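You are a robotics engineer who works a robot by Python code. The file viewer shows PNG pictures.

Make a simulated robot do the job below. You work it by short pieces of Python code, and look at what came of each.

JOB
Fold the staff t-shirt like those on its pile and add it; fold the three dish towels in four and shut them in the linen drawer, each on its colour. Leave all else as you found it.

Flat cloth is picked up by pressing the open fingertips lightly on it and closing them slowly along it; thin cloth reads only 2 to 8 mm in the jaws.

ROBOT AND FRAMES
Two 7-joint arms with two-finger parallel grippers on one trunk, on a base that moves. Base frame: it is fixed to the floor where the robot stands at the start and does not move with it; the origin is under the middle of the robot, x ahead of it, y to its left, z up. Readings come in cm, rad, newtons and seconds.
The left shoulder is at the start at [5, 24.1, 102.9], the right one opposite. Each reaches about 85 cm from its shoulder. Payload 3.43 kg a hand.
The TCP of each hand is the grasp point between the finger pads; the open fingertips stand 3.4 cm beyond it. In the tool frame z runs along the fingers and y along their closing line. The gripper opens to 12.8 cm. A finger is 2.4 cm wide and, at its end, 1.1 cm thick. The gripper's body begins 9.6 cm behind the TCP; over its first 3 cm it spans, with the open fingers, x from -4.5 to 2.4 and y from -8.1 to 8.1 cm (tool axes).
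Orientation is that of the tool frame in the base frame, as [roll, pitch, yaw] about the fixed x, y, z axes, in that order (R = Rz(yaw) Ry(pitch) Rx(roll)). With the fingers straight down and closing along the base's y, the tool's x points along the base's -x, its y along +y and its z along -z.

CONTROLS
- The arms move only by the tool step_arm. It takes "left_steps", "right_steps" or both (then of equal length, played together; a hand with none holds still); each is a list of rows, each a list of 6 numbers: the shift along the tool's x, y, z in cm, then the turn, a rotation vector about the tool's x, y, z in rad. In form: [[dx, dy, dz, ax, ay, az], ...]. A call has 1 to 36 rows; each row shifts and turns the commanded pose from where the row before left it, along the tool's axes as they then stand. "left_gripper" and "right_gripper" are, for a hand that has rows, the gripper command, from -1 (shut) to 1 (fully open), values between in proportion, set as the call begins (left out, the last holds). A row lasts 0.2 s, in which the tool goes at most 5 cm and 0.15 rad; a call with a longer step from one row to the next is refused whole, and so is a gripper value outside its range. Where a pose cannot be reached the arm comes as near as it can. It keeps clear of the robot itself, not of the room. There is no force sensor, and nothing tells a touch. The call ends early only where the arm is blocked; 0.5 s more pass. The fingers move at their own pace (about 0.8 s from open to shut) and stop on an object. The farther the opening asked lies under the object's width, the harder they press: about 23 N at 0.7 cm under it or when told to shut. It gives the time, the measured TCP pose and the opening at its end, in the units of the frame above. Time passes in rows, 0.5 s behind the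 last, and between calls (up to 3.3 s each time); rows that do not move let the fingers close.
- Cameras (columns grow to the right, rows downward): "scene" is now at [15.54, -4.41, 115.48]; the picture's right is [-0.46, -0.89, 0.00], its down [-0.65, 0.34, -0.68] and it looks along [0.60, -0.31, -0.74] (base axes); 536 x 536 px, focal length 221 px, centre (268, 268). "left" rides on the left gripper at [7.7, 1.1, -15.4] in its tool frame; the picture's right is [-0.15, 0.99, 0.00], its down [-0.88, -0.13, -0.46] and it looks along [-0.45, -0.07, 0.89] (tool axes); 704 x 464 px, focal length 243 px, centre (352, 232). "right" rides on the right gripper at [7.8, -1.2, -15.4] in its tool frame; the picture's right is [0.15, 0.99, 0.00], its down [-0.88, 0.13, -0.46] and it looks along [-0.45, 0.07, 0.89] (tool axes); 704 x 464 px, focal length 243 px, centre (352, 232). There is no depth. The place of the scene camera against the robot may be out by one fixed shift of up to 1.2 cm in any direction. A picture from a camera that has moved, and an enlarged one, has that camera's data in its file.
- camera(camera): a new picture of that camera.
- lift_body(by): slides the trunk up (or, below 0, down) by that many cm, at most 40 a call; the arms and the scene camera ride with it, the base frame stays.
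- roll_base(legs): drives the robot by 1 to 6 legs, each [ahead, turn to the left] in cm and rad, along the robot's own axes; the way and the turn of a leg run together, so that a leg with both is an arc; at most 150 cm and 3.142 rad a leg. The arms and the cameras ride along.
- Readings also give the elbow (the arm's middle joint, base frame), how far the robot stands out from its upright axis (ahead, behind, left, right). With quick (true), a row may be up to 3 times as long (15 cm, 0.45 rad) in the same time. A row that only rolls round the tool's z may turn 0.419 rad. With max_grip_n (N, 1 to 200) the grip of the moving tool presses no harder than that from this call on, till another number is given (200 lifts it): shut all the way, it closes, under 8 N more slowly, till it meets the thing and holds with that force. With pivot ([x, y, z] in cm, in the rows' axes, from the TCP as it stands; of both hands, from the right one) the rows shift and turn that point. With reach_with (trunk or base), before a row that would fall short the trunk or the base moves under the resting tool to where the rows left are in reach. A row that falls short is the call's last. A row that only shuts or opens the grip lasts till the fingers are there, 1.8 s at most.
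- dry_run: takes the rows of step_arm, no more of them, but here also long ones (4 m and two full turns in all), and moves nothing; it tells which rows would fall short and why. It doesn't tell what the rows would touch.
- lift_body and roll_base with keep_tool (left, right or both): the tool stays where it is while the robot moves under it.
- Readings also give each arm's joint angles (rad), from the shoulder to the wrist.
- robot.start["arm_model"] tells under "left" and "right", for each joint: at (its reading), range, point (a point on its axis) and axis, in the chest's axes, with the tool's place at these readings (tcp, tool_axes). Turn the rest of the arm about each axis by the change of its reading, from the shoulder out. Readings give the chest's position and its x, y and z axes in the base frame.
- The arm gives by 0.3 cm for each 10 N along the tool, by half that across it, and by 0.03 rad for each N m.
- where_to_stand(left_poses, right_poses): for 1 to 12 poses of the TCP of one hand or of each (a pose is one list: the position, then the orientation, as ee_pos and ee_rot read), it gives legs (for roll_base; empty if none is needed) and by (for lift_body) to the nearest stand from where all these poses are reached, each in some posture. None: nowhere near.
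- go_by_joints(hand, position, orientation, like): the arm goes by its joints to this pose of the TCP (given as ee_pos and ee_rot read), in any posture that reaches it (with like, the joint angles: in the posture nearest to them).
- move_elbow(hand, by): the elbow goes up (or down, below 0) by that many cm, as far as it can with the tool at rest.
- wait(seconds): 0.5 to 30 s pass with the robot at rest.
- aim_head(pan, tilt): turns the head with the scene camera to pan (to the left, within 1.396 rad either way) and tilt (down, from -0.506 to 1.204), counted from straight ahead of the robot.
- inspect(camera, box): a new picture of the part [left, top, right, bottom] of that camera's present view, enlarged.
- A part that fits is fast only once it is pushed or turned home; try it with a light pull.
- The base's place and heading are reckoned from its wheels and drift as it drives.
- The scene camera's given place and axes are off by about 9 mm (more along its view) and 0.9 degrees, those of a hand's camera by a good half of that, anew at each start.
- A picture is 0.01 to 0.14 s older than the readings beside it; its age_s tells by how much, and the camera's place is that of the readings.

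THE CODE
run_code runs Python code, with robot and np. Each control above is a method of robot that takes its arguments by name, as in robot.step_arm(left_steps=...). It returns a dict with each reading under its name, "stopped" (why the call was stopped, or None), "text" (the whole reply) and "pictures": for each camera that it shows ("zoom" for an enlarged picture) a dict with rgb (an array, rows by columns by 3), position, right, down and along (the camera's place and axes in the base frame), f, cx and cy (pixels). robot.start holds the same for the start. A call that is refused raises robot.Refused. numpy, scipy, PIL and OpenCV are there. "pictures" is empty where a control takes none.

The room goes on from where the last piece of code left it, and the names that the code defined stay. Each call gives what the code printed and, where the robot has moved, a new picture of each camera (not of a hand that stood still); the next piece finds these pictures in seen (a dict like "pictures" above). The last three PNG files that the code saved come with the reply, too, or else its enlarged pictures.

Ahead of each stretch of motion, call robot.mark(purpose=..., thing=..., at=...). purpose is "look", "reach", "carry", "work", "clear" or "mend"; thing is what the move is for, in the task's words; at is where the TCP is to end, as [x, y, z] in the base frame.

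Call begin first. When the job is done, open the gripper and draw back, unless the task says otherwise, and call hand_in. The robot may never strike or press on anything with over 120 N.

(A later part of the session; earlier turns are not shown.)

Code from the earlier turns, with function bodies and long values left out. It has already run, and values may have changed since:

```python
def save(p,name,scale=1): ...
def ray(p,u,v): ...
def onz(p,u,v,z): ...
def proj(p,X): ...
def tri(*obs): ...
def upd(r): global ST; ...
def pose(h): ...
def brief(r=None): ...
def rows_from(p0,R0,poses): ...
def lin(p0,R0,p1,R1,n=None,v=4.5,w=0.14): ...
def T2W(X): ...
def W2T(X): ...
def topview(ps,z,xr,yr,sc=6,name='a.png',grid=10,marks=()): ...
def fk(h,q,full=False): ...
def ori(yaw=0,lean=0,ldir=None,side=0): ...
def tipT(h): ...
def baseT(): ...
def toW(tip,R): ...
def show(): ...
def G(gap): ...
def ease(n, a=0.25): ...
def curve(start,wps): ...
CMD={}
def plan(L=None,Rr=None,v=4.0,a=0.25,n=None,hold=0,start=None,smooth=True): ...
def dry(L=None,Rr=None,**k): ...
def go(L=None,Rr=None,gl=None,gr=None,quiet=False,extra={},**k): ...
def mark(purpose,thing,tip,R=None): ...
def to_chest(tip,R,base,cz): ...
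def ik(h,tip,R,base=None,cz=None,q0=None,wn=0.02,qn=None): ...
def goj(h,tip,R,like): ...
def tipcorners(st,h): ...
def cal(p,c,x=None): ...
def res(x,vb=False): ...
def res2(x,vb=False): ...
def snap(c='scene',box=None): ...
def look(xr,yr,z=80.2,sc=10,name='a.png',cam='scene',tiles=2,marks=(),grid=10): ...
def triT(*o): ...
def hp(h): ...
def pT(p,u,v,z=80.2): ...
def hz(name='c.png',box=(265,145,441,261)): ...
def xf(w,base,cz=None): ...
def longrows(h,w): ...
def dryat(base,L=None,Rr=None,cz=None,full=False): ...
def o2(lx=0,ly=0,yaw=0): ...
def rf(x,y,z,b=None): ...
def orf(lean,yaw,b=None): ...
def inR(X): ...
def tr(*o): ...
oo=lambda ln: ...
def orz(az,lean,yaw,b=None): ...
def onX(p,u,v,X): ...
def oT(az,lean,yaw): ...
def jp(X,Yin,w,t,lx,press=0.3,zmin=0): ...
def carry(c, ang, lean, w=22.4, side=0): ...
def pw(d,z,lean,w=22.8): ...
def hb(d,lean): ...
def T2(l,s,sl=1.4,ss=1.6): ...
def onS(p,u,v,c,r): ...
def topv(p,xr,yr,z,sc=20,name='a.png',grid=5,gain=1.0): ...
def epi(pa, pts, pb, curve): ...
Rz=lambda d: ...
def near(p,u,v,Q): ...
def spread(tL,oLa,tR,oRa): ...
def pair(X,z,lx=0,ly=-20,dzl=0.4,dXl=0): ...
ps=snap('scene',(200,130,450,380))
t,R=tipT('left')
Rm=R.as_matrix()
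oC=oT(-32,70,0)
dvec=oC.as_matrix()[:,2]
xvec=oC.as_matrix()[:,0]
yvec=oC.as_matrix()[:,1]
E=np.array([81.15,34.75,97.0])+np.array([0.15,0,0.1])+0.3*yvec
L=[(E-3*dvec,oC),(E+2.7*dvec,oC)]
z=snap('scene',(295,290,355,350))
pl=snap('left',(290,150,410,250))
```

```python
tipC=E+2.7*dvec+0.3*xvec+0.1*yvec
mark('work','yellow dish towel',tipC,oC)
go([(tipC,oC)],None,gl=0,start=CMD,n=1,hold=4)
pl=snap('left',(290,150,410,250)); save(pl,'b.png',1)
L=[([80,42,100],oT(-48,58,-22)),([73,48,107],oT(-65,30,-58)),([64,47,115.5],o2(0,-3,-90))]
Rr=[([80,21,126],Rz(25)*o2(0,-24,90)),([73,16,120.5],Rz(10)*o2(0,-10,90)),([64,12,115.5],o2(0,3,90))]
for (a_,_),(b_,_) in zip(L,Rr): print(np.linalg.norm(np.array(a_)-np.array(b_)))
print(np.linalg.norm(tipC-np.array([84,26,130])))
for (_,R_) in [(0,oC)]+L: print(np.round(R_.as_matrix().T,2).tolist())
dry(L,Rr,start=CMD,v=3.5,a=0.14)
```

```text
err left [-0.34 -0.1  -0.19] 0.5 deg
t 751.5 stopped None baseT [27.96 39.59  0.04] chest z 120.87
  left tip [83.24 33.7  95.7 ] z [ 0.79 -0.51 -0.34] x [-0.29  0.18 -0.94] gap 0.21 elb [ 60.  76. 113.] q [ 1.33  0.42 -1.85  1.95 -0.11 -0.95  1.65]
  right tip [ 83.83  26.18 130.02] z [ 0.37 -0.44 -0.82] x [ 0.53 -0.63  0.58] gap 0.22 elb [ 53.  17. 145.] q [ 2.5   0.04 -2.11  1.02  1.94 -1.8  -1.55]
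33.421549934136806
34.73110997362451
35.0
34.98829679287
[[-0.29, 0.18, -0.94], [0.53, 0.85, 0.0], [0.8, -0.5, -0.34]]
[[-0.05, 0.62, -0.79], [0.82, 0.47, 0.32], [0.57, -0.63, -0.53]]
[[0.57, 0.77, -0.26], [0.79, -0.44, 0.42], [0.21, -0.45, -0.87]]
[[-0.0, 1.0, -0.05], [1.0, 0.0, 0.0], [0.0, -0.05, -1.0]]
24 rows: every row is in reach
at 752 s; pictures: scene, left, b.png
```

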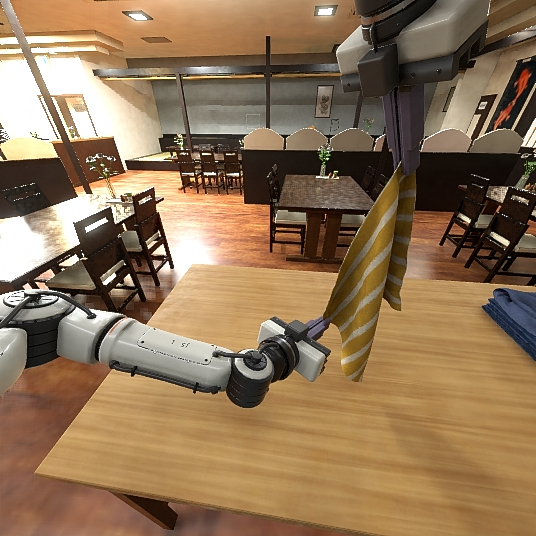

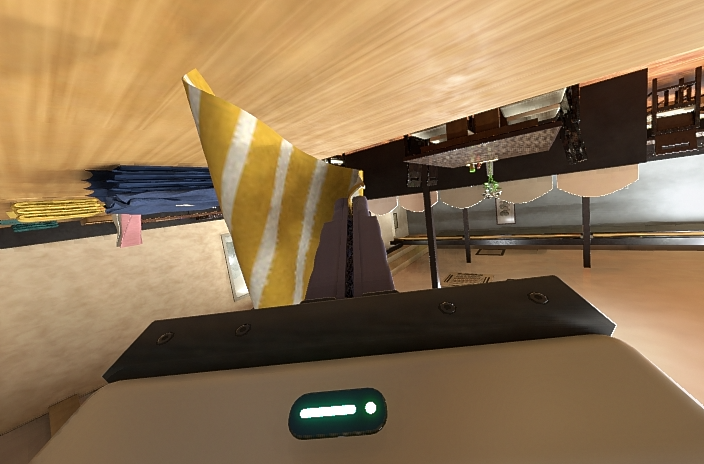

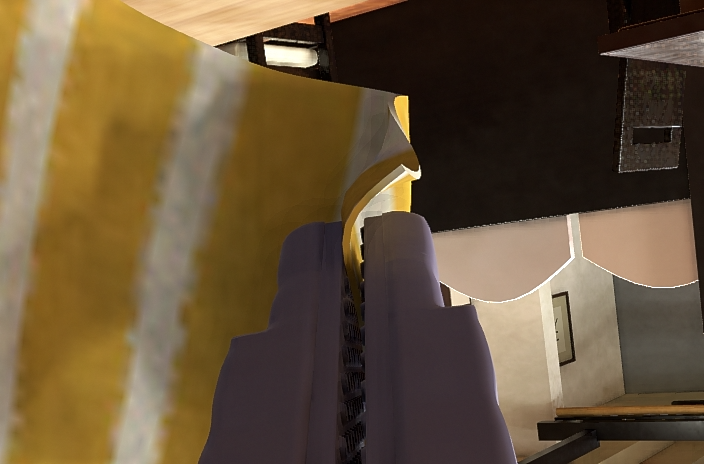

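```python
L=[([80,43,102],oT(-48,58,-22)),([73,48,110],oT(-65,30,-58)),([64,47.3,115.5],o2(0,-3,-90))]
mark('work','yellow dish towel',L[-1][0],L[-1][1])
go(L,Rr,start=CMD,v=3.5,a=0.14,hold=1)
upd(robot.aim_head(pan=-0.3,tilt=0.85))
ps=snap('scene',(130,170,430,400)); save(ps,'a.png',1.9)
a,b=hz('c.png',(265,85,441,231))
```

```text
err left [-0.11  0.1  -0.05] 0.4 deg
 err right [-0.22 -0.1  -0.16] 0.4 deg
t 758.0 stopped None baseT [27.96 39.59  0.04] chest z 120.88
  left tip [ 63.89  47.4  115.45] z [-0.   -0.06 -1.  ] x [ 0.01  1.   -0.06] gap 0.21 elb [ 55.  77. 137.] q [ 2.17  0.47 -1.57  1.79  2.18 -1.66 -0.25]
  right tip [ 63.78  11.9  115.34] z [-0.    0.05 -1.  ] x [ 0.   -1.   -0.05] gap 0.22 elb [ 44. -11. 135.] q [ 2.64  1.08 -2.1   1.97  2.2  -1.76 -0.7 ]
at 760 s; pictures: scene, right, left, a.png, c.png
```

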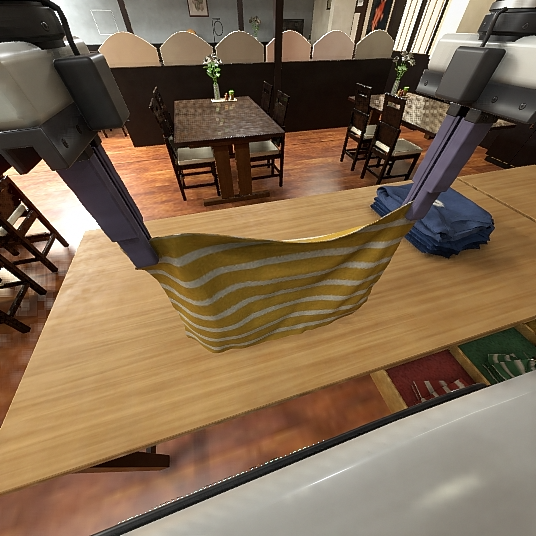

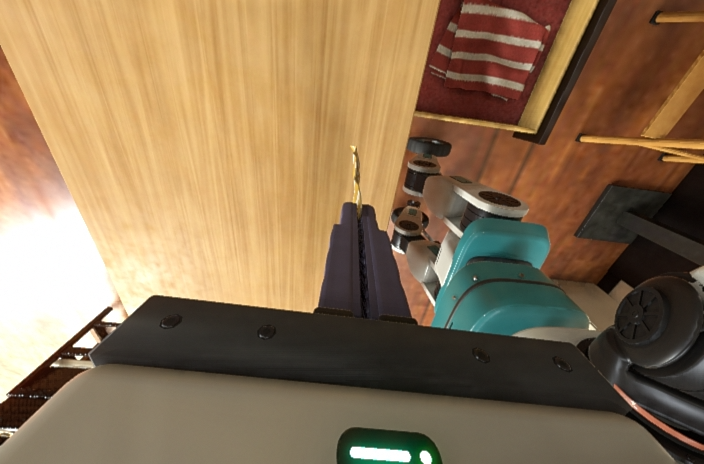

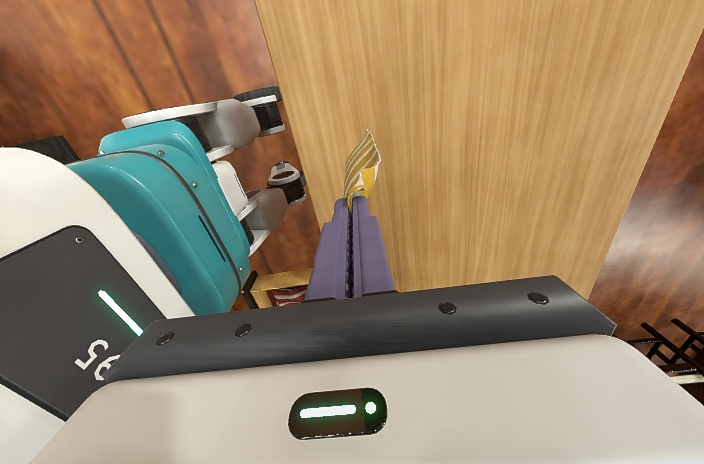

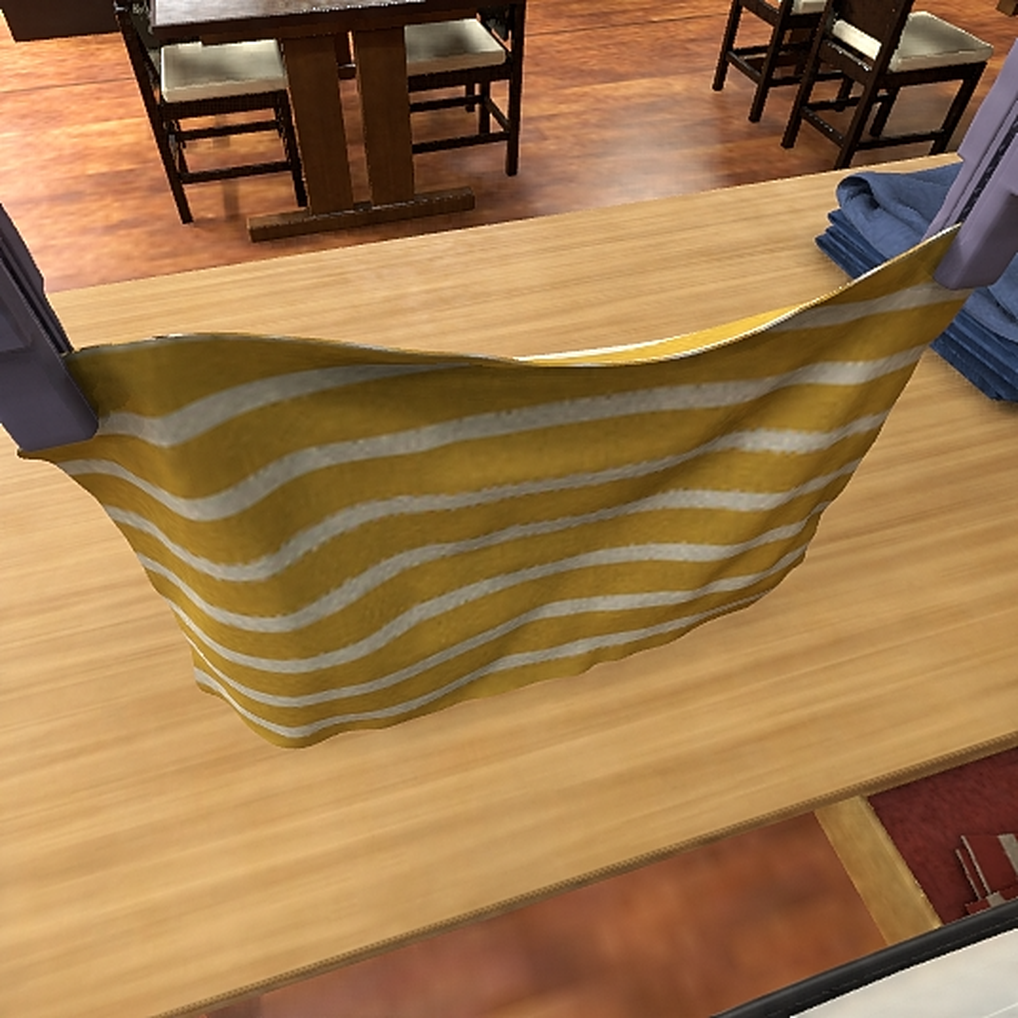

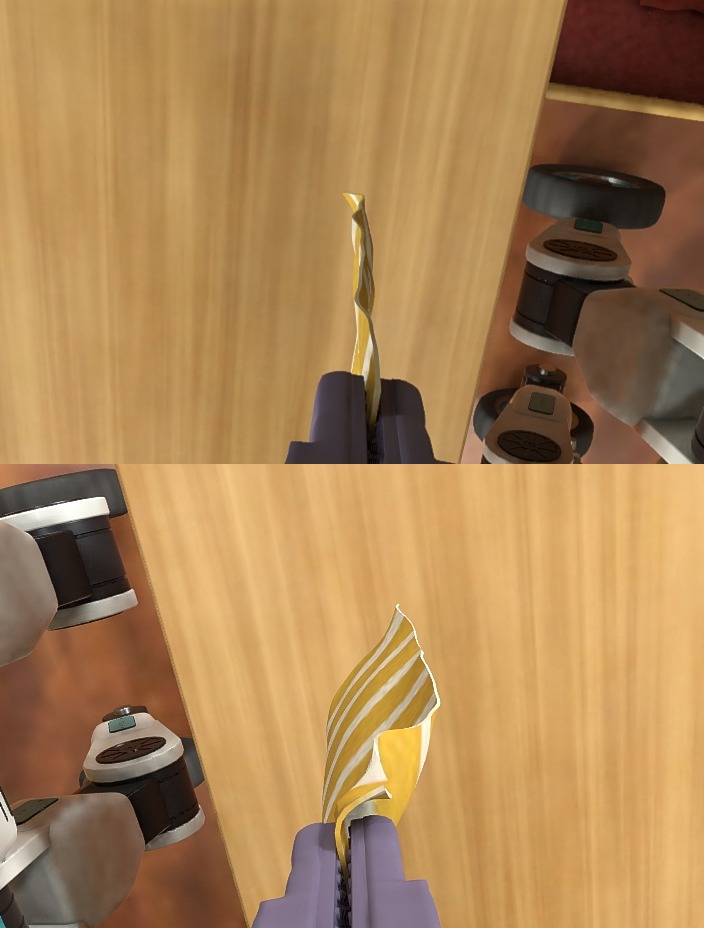

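```python
go([([64,48.2,115.5],o2(0,-3,-72))],[([64,11.4,115.5],o2(0,3,90))],start=CMD,n=4,hold=1)
ps=snap('scene',(130,170,430,400)); save(ps,'a.png',1.9)
a,b=hz('c.png',(265,85,441,231))
```

```text
err left [-0.21  0.24 -0.04] 0.4 deg
 err right [-0.17  0.05  0.02] 0.4 deg
t 761.0 stopped None baseT [27.96 39.59  0.04] chest z 120.89
  left tip [ 63.79  48.44 115.46] z [-0.   -0.06 -1.  ] x [-0.31  0.95 -0.06] gap 0.21 elb [ 54.  78. 137.] q [ 2.21  0.5  -1.61  1.81  2.19 -1.64  0.03]
  right tip [ 63.83  11.45 115.52] z [-0.    0.05 -1.  ] x [ 0.01 -1.   -0.05] gap 0.22 elb [ 44. -11. 134.] q [ 2.64  1.1  -2.1   1.97  2.19 -1.77 -0.71]
at 762 s; pictures: scene, right, left, a.png, c.png
```

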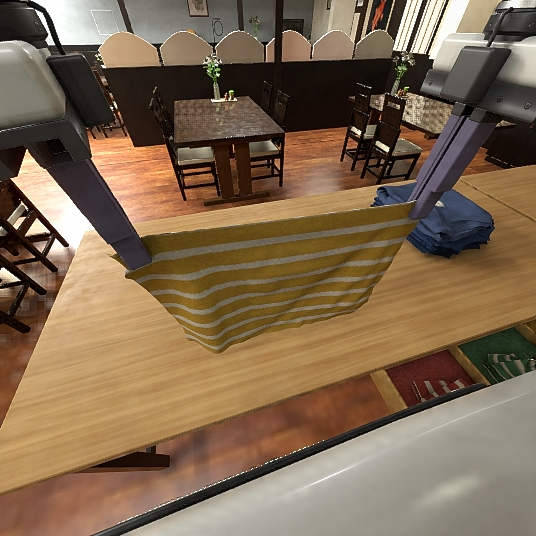

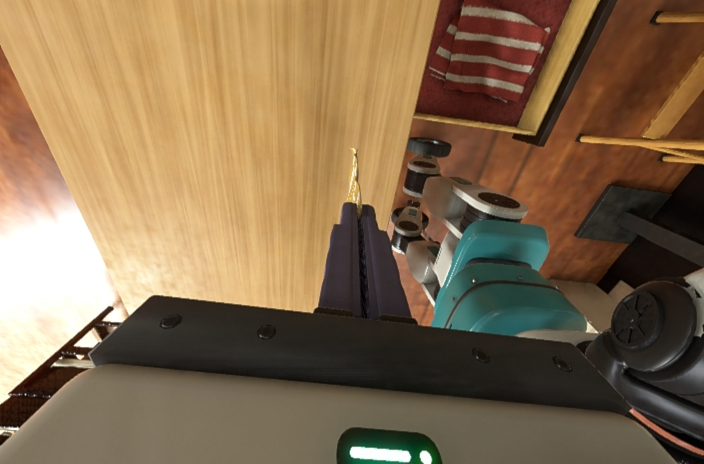

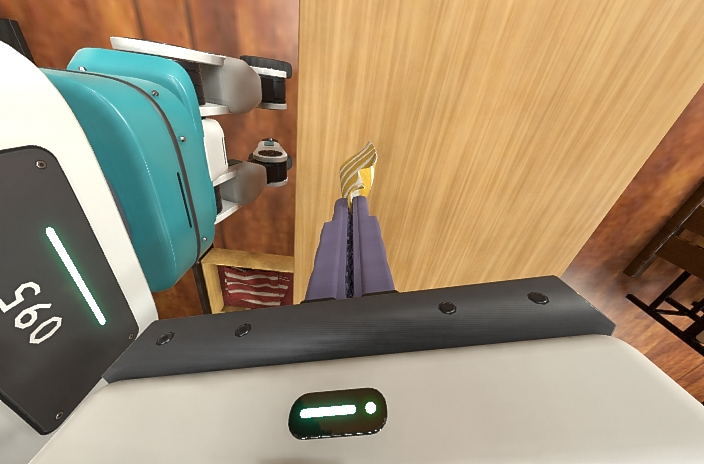

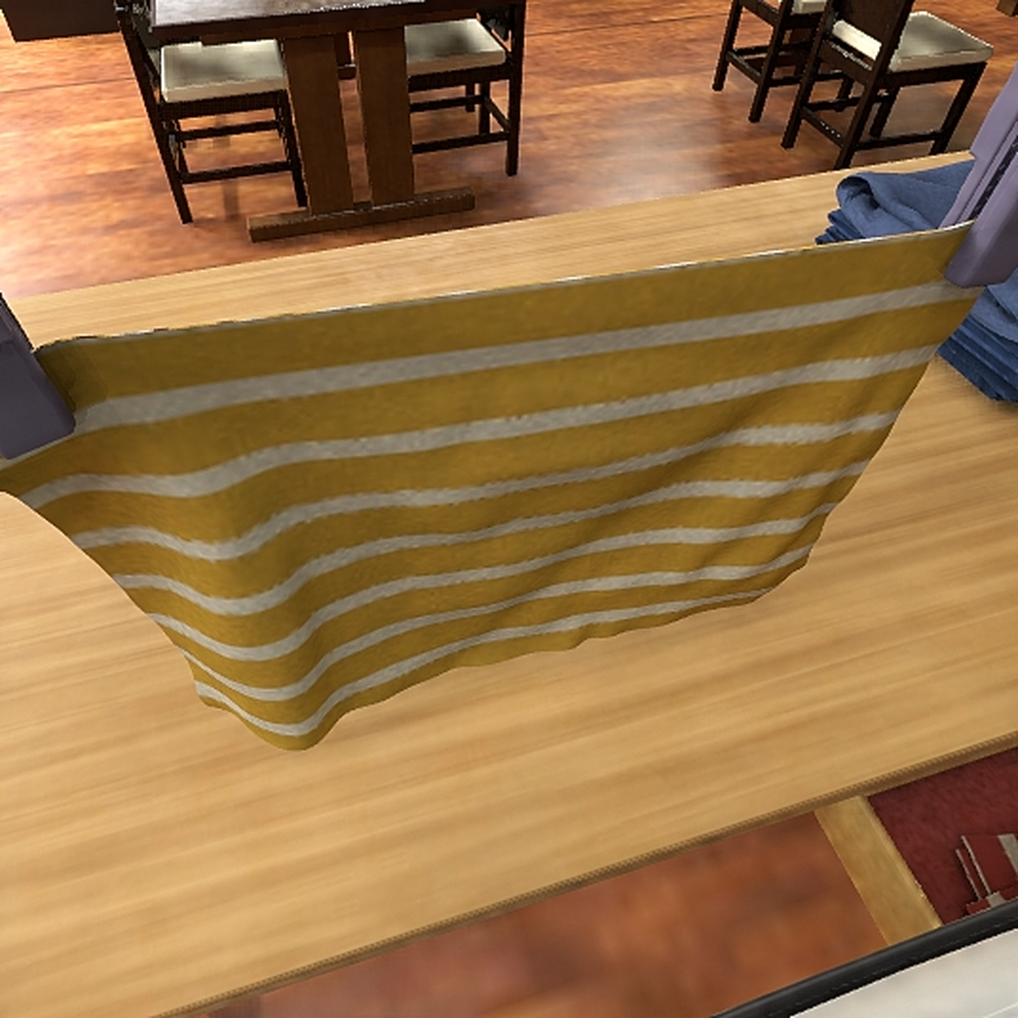

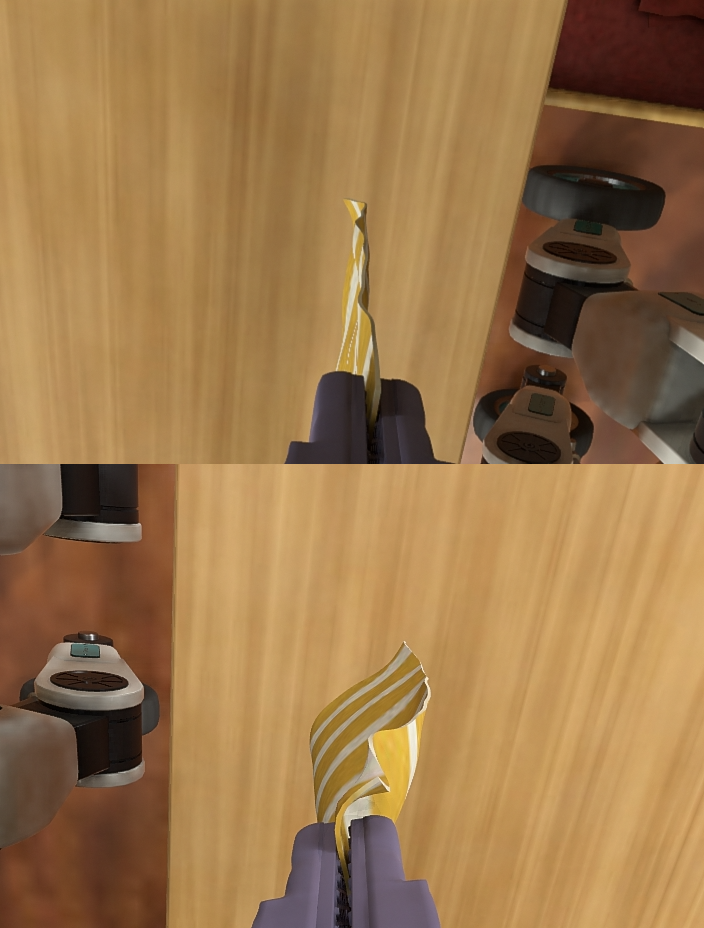

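```python
YL,YR=48.1,11.5
def pair(X,z,dY=0,yl=-78):
    return ([X,YL+dY,z],o2(0,-3,yl)),([X,YR+dY,z],o2(0,3,90))
W=[pair(63.5,107.5,5.5),pair(68,103,2.5),pair(75,98.5,0),pair(82.5,92.5,0,-84),pair(90,86,0,-90)]
dry([w[0] for w in W],[w[1] for w in W],start=CMD,v=3)
mark('work','yellow dish towel',W[-1][1][0],W[-1][1][1])
go([w[0] for w in W],[w[1] for w in W],start=CMD,v=3.0)
look((55,100),(0,60),sc=14,grid=5)
z2=snap('left',(110,140,380,318)); save(z2,'b.png',1.2)
```

```text
18 rows: every row is in reach
 err left [-0.31 -0.29 -0.16] 0.3 deg
 err right [-0.2  -0.09  0.04] 0.4 deg
t 766.7 stopped None baseT [27.96 39.59  0.04] chest z 120.95
  left tip [89.69 47.81 85.84] z [-0.01 -0.05 -1.  ] x [ 0.    1.   -0.05] gap 0.21 elb [ 63.  61. 118.] q [ 1.49 -0.06 -1.8   0.48  1.78 -1.37 -1.09]
  right tip [89.8  11.41 86.04] z [ 0.    0.05 -1.  ] x [ 0.01 -1.   -0.05] gap 0.22 elb [ 62.   3. 122.] q [ 1.64  0.55 -2.07  0.92  1.96 -1.23 -1.25]
at 768 s; pictures: scene, right, left, a.png, b.png
```

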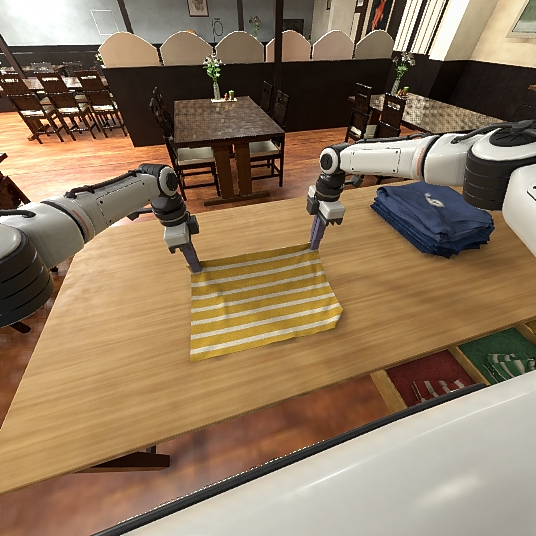

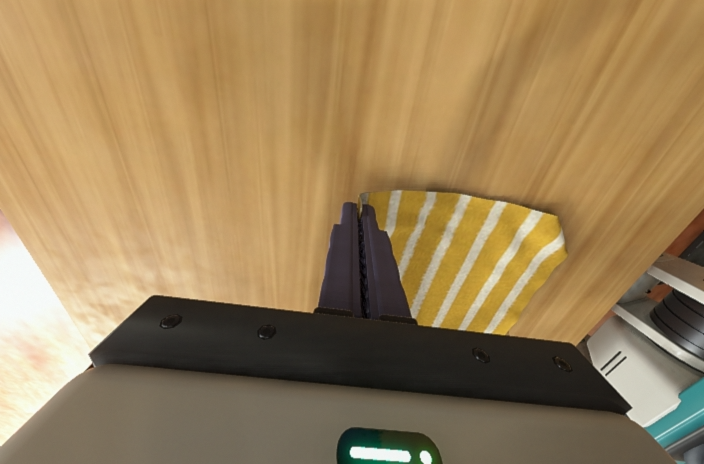

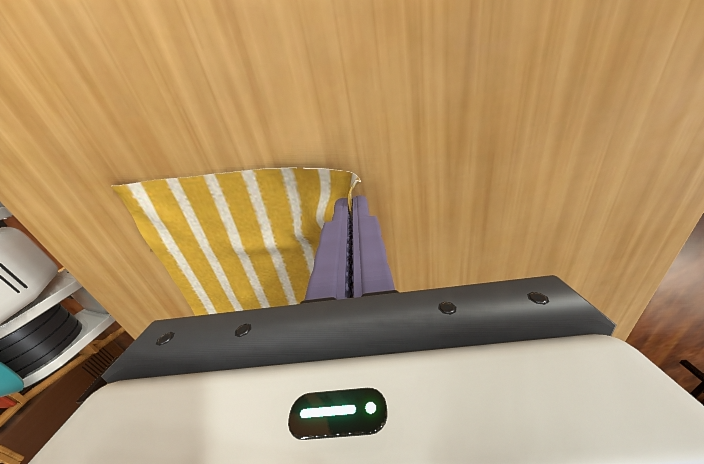

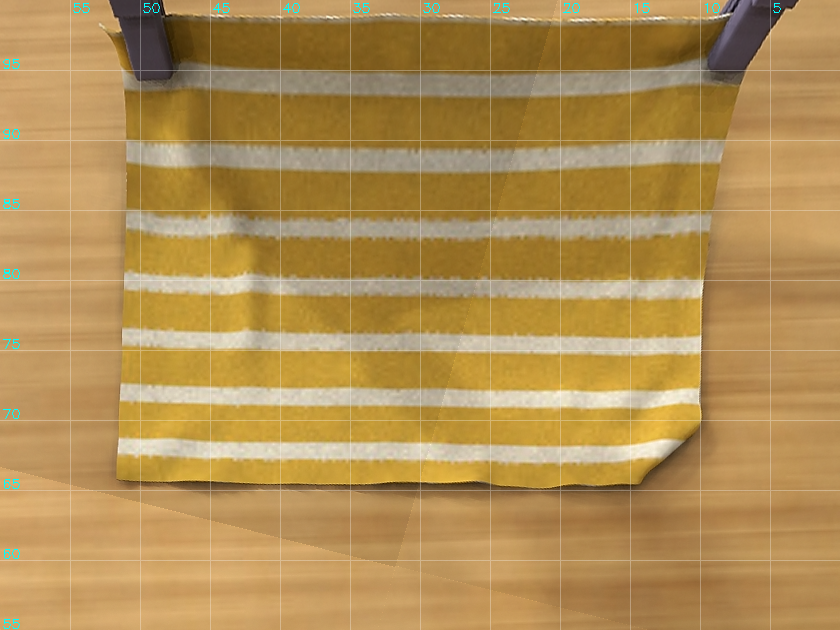

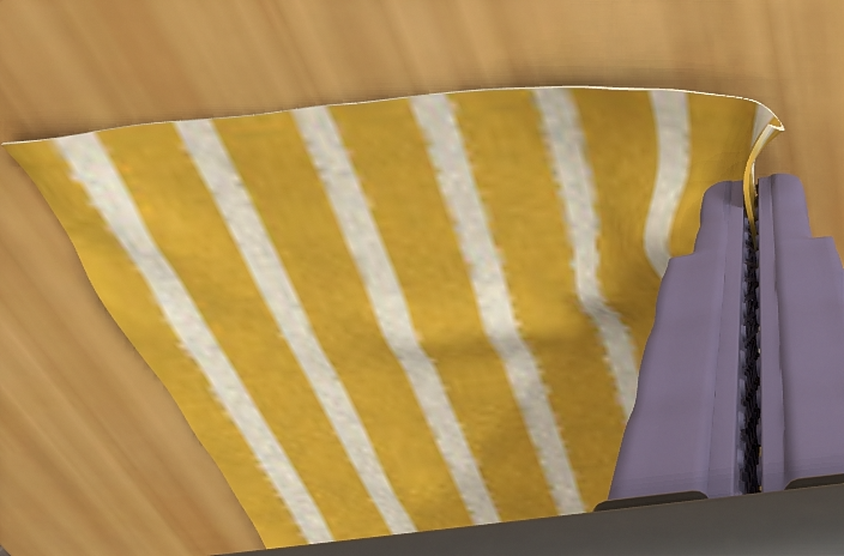

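```python
L=[([98.5,YL,85.3],o2(25,-3,-90))]; Rr=[([98.5,YR,85.3],o2(25,3,90))]
dry(L,Rr,start=CMD,v=2)
mark('mend','yellow dish towel',Rr[-1][0],Rr[-1][1])
go(L,Rr,start=CMD,v=2.0)
look((62,107),(0,60),sc=14,grid=5)
```

```text
8 rows: every row is in reach
 err left [-0.28 -0.25 -0.22] 0.5 deg
 err right [-0.25 -0.07  0.14] 0.5 deg
t 769.7 stopped None baseT [27.96 39.59  0.04] chest z 120.92
  left tip [98.22 47.85 85.08] z [ 0.42 -0.05 -0.91] x [ 0.    1.   -0.06] gap 0.21 elb [ 63.  66. 118.] q [ 1.51  0.06 -1.95  0.79  1.53 -0.9  -0.78]
  right tip [98.25 11.43 85.44] z [ 0.43  0.04 -0.9 ] x [ 0.01 -1.   -0.05] gap 0.22 elb [ 61.   1. 122.] q [ 1.65  0.62 -2.14  1.1   1.68 -0.73 -1.  ]
at 770 s; pictures: scene, right, left, a.png
```

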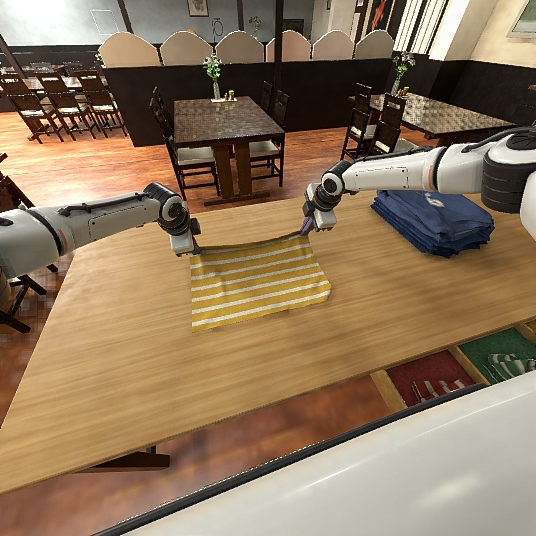

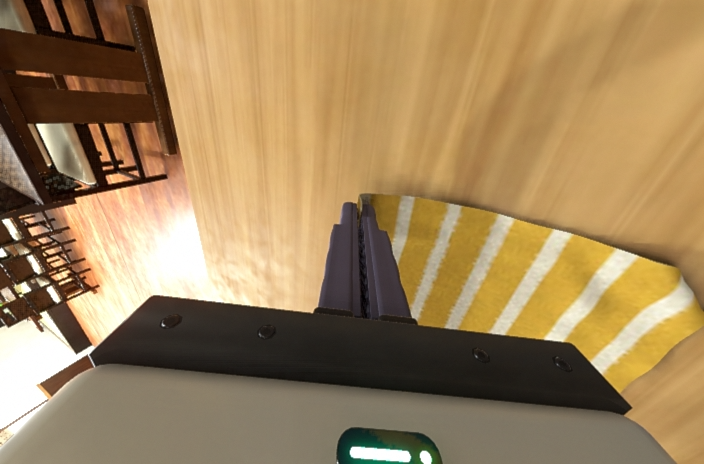

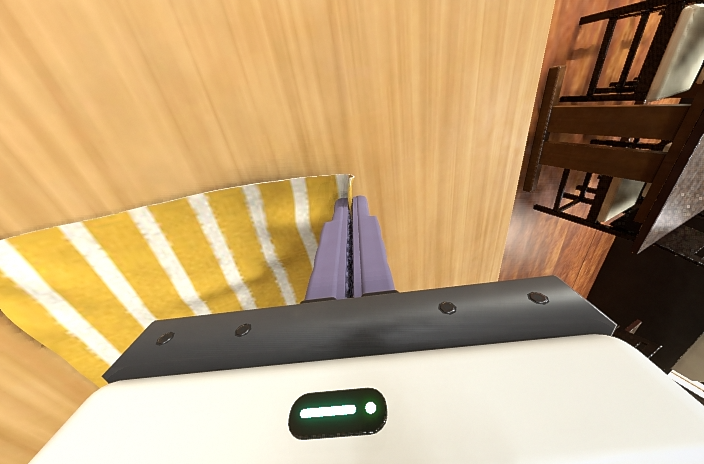

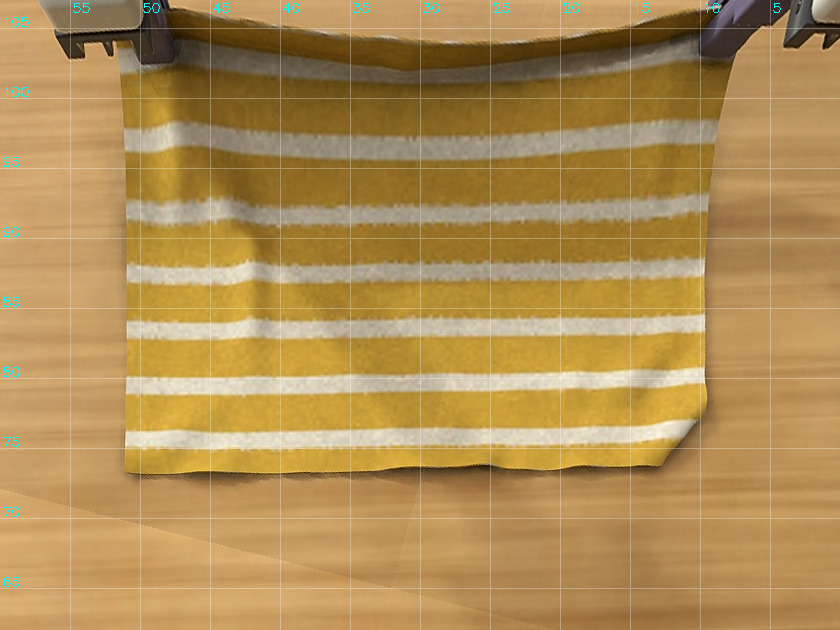

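```python
def pr2(X,z,lx,dl=-0.5): return ([X+dl,YL-0.1,z],o2(lx,-3,-90)),([X,YR,z],o2(lx,3,90))
W=[pr2(92.7,89,28,-0.2),pr2(87.4,87.3,35,-0.4),pr2(82.6,84.8,41),pr2(77.2,82.6,43)]
dry([w[0] for w in W],[w[1] for w in W],start=CMD,v=2.5)
mark('work','yellow dish towel',W[-1][1][0],W[-1][1][1])
go([w[0] for w in W],[w[1] for w in W],start=CMD,v=2.5)
look((62,97),(0,60),sc=14,grid=5)
a,b=hz('c.png',(275,130,455,249))
```

```text
12 rows: every row is in reach
 err left [-0.26 -0.16 -0.17] 0.7 deg
 err right [-0.   -0.07 -0.11] 0.3 deg
t 772.9 stopped None baseT [27.96 39.59  0.04] chest z 120.96
  left tip [76.44 47.84 82.43] z [ 0.68 -0.05 -0.73] x [ 0.01  1.   -0.06] gap 0.21 elb [ 61.  73. 119.] q [ 1.55  0.33 -2.23  2.04  0.41 -1.24  0.59]
  right tip [77.2  11.43 82.49] z [ 0.68  0.04 -0.73] x [ 0.   -1.   -0.05] gap 0.22 elb [ 47. -13. 118.] q [ 1.45  1.23 -2.17  2.2   0.16 -0.89  0.16]
at 773 s; pictures: scene, right, left, a.png, c.png
```

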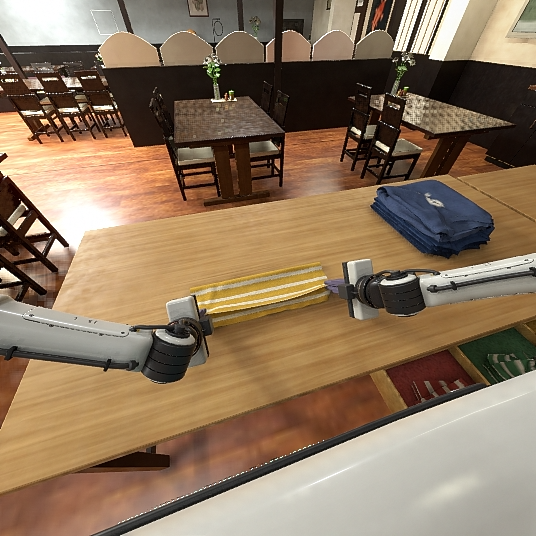

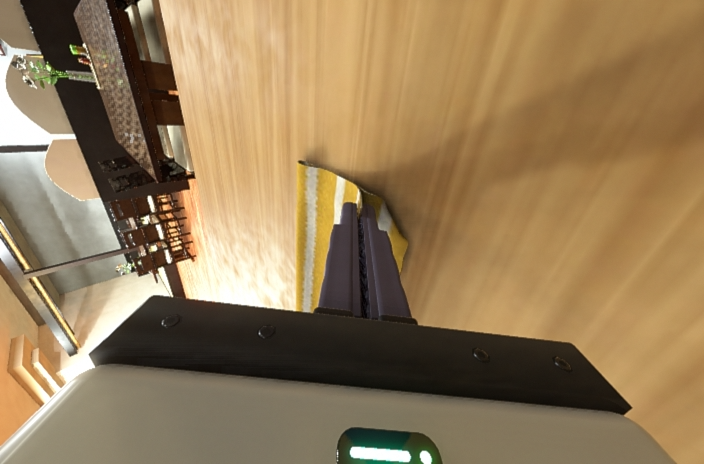

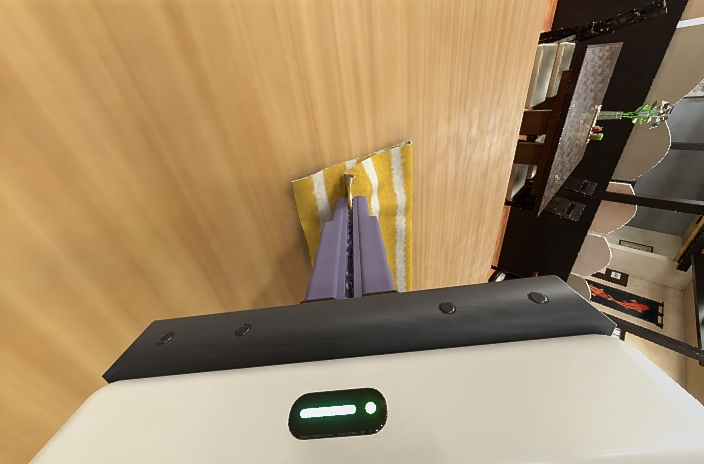

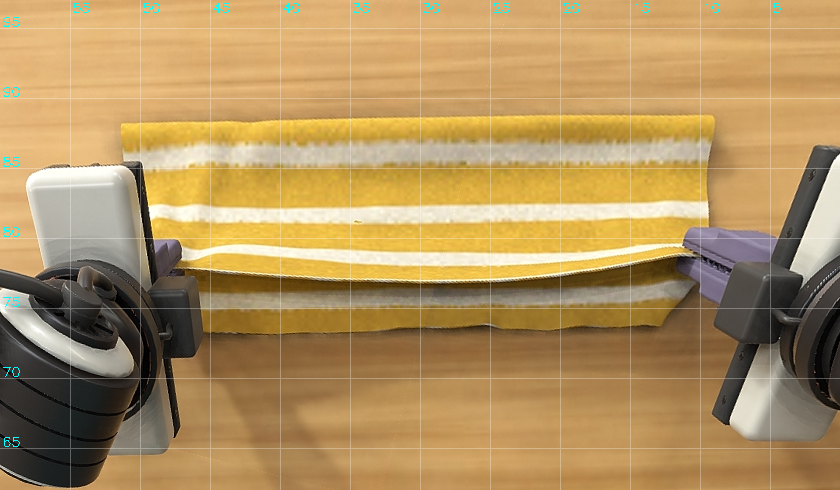

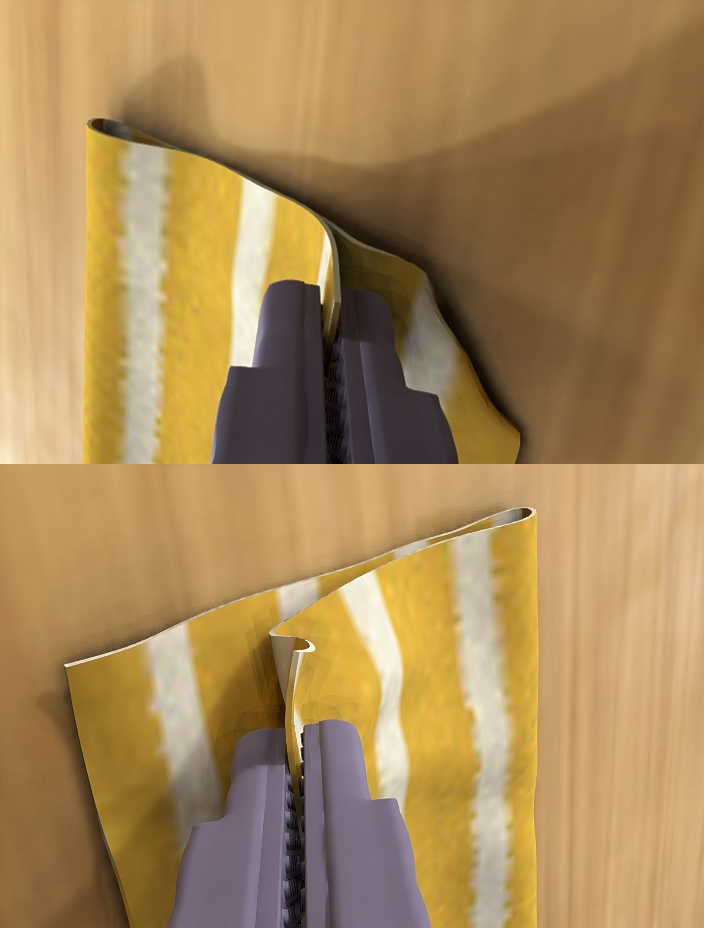

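```python
l0,r0=pr2(76.7,82.4,43)
go([l0],[r0],start=CMD,n=1,quiet=True)
mark('clear','yellow dish towel',[72.8,YR,85.5],o2(40,3,90))
go([l0],[r0],gl=2.2,gr=2.2,start=CMD,n=2,quiet=True)
oP=o2(0,0,0.7)
L=[([72.6,48.2,83.6],o2(43,-3,-90)),([70.5,50,88],o2(32,-3,-85)),([66,57,96],o2(12,0,-55)),([60,63,103],o2(0,0,-25))]
Rr=[([73.1,11.4,83.6],o2(43,3,90)),([71.8,12,88],o2(28,2,80)),([75,21,90],o2(8,0,40)),([79,30.6,86],oP)]
dry(L,Rr,start=CMD,v=3.5,a=0.14)
mark('reach','yellow dish towel',Rr[-1][0],Rr[-1][1])
go(L,Rr,start=CMD,v=3.5,a=0.14)
pr=snap('right'); topv(pr,(66,94),(4,56),80.4,sc=18)
```

```text
19 rows: every row is in reach
 err left [-0.03  0.08 -0.11] 0.6 deg
 err right [-0.07 -0.18  0.1 ] 0.4 deg
t 778.8 stopped None baseT [27.96 39.59  0.04] chest z 120.98
  left tip [ 59.97  63.08 102.89] z [-0.01 -0.01 -1.  ] x [-0.9   0.43  0.  ] gap 2.19 elb [ 46.  90. 130.] q [ 2.11  1.02 -1.83  2.27  1.92 -1.55  0.72]
  right tip [78.93 30.42 86.1 ] z [-0.  0. -1.] x [-1.   -0.02 -0.  ] gap 2.21 elb [ 63.   5. 119.] q [ 1.52  0.45 -1.75  1.48  1.54 -1.37  1.07]
at 779 s; pictures: scene, right, left, a.png
```

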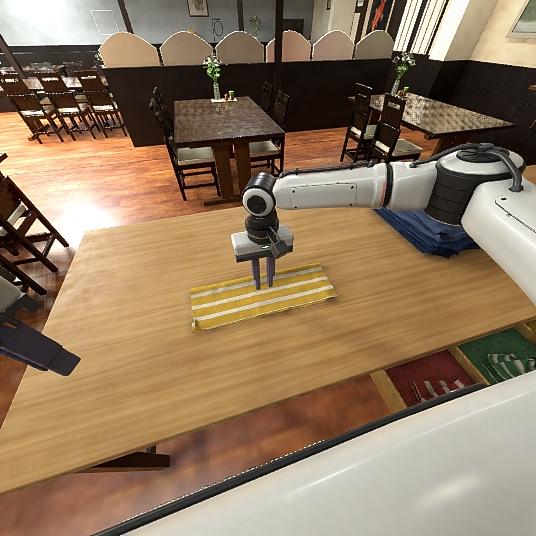

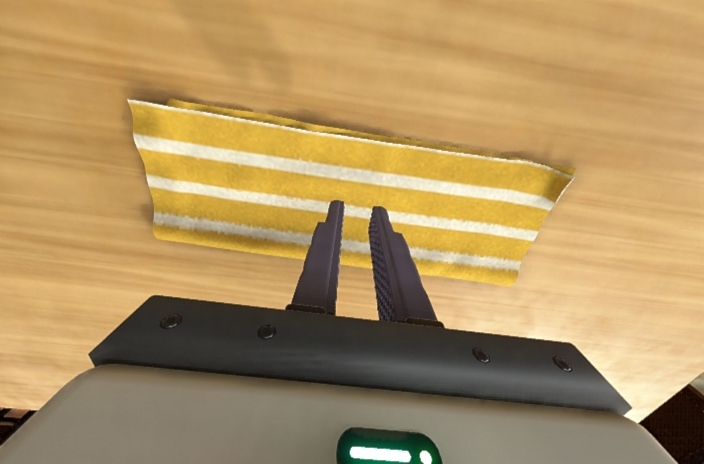

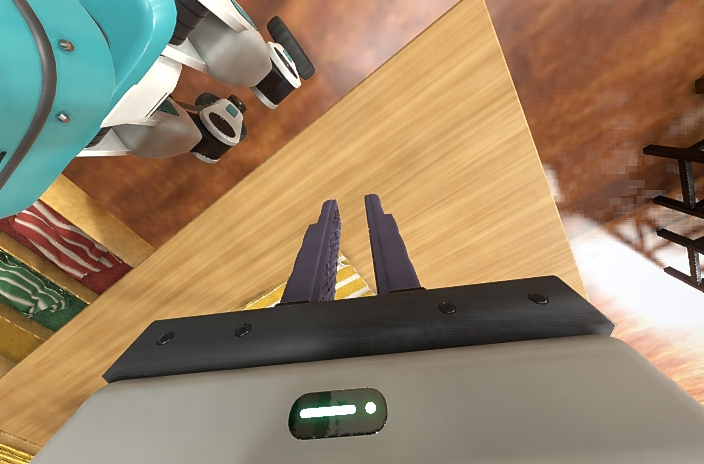

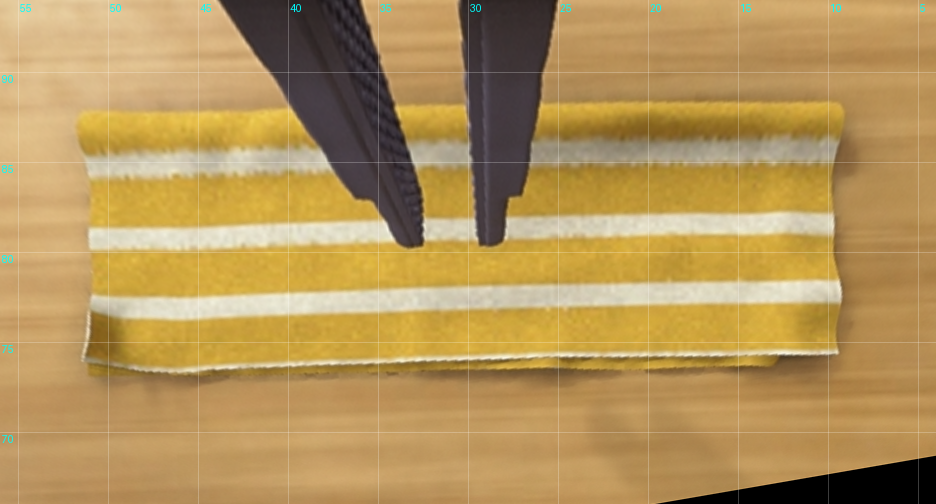

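```python
oP=o2(0,0,0.9); PM=[80.0,30.5,79.8]
mark('reach','yellow dish towel',PM,oP)
go(None,[([80,30.5,82],oP),(PM,oP)],gr=10.5,start=CMD,n=5,quiet=True)
mark('work','yellow dish towel',[79,30.5,100],oP)
go(None,[(PM,oP)],gr=0,start=CMD,n=1,hold=6)
b=snap('right',(270,105,460,260)); save(b,'b.png',1.3)
go(None,[([80,30.5,83.3],oP)],start=CMD,v=1.5)
a=snap('scene',(235,270,305,340)); save(a,'a.png',1.4)
```

```text
err right [0.   0.09 0.46] 0.2 deg
t 784.7 stopped None baseT [27.96 39.59  0.04] chest z 120.9
  left tip [ 59.83  63.13 102.93] z [-0.01 -0.01 -1.  ] x [-0.9   0.43  0.  ] gap 2.19 elb [ 46.  90. 130.] q [ 2.11  1.02 -1.83  2.27  1.92 -1.56  0.72]
  right tip [80.   30.59 80.26] z [ 0. -0. -1.] x [-1.   -0.02 -0.  ] gap 0.35 elb [ 64.   7. 116.] q [ 1.43  0.39 -1.8   1.35  1.5  -1.27  1.01]
 err right [-0.22  0.   -0.07] 0.4 deg
t 785.8 stopped None baseT [27.96 39.59  0.04] chest z 120.84
  left tip [ 59.85  63.11 102.88] z [-0.01 -0.01 -1.  ] x [-0.9   0.43  0.  ] gap 2.19 elb [ 46.  90. 130.] q [ 2.11  1.02 -1.83  2.27  1.92 -1.56  0.72]
  right tip [79.78 30.5  83.23] z [-0. -0. -1.] x [-1.   -0.02  0.  ] gap 0.34 elb [ 64.   6. 118.] q [ 1.49  0.41 -1.79  1.41  1.53 -1.32  1.03]
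at 786 s; pictures: scene, right, b.png, a.png
```

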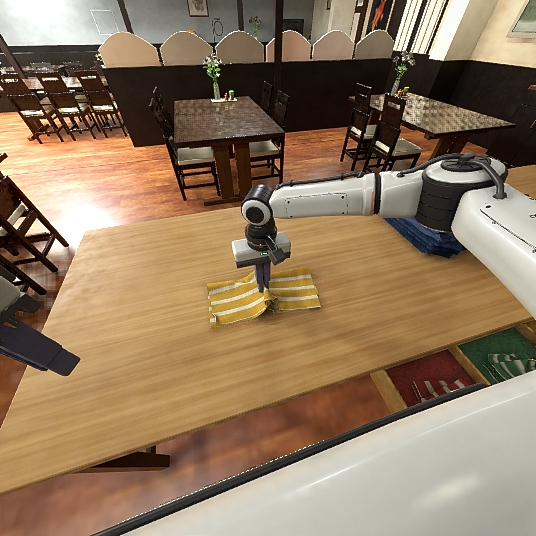

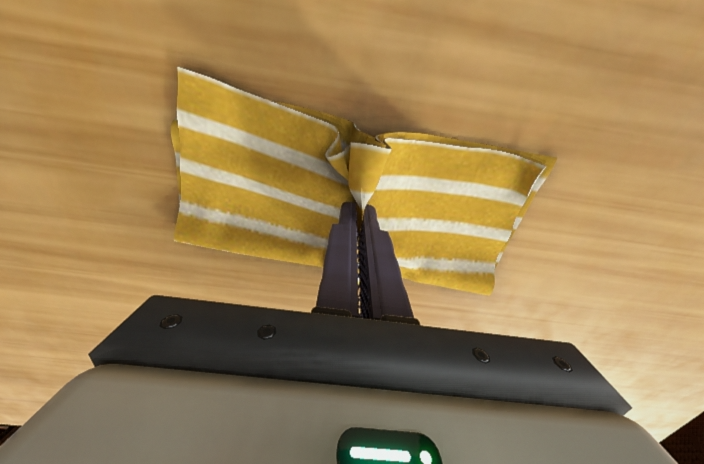

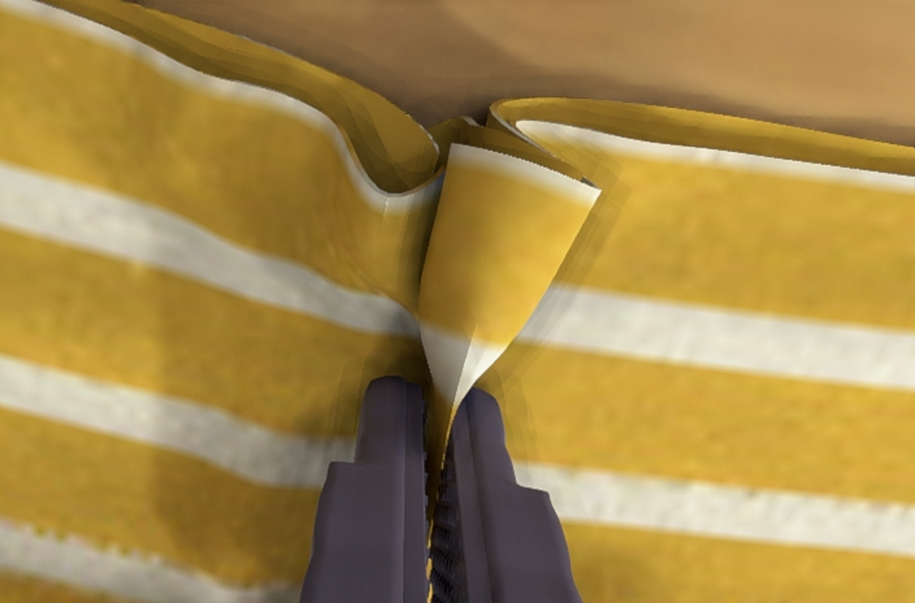

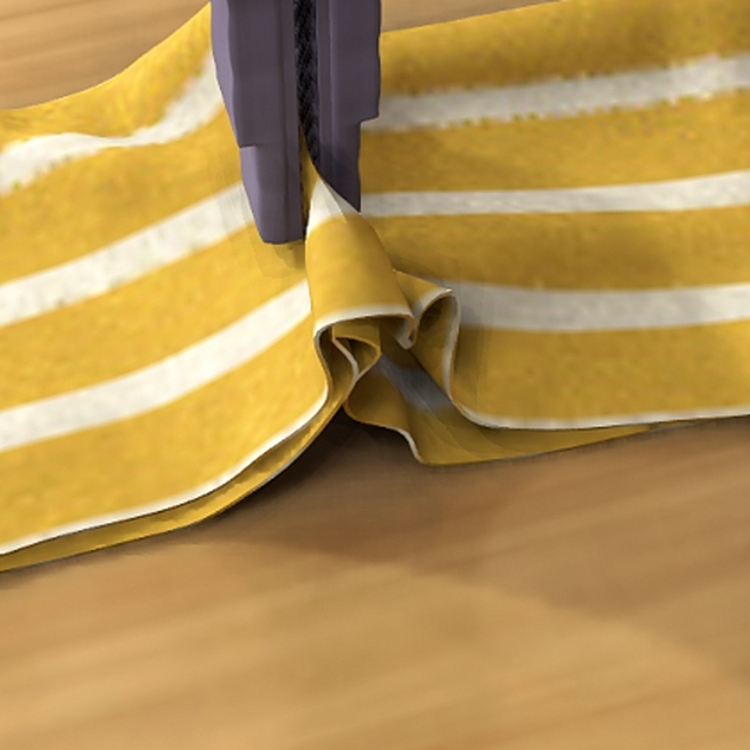

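```python
go(None,[([79.5,30.5,92],oP),([76,29.5,100],oP)],start=CMD,v=2.2)
a=snap('scene',(215,200,345,330)); save(a,'a.png',1.5)
b=snap('left',(180,170,480,368)); save(b,'b.png',1)
```

```text
err right [-0.11 -0.03 -0.01] 0.4 deg
t 788.3 stopped None baseT [27.96 39.59  0.04] chest z 120.7
  left tip [ 59.85  63.11 102.86] z [-0.01 -0.01 -1.  ] x [-0.9   0.43  0.  ] gap 2.19 elb [ 46.  90. 129.] q [ 2.11  1.02 -1.82  2.26  1.93 -1.56  0.72]
  right tip [75.89 29.47 99.99] z [-0.   -0.01 -1.  ] x [-1.   -0.02  0.  ] gap 0.37 elb [ 62.   3. 126.] q [ 1.77  0.53 -1.64  1.64  1.74 -1.59  1.13]
at 789 s; pictures: scene, right, a.png, b.png
```

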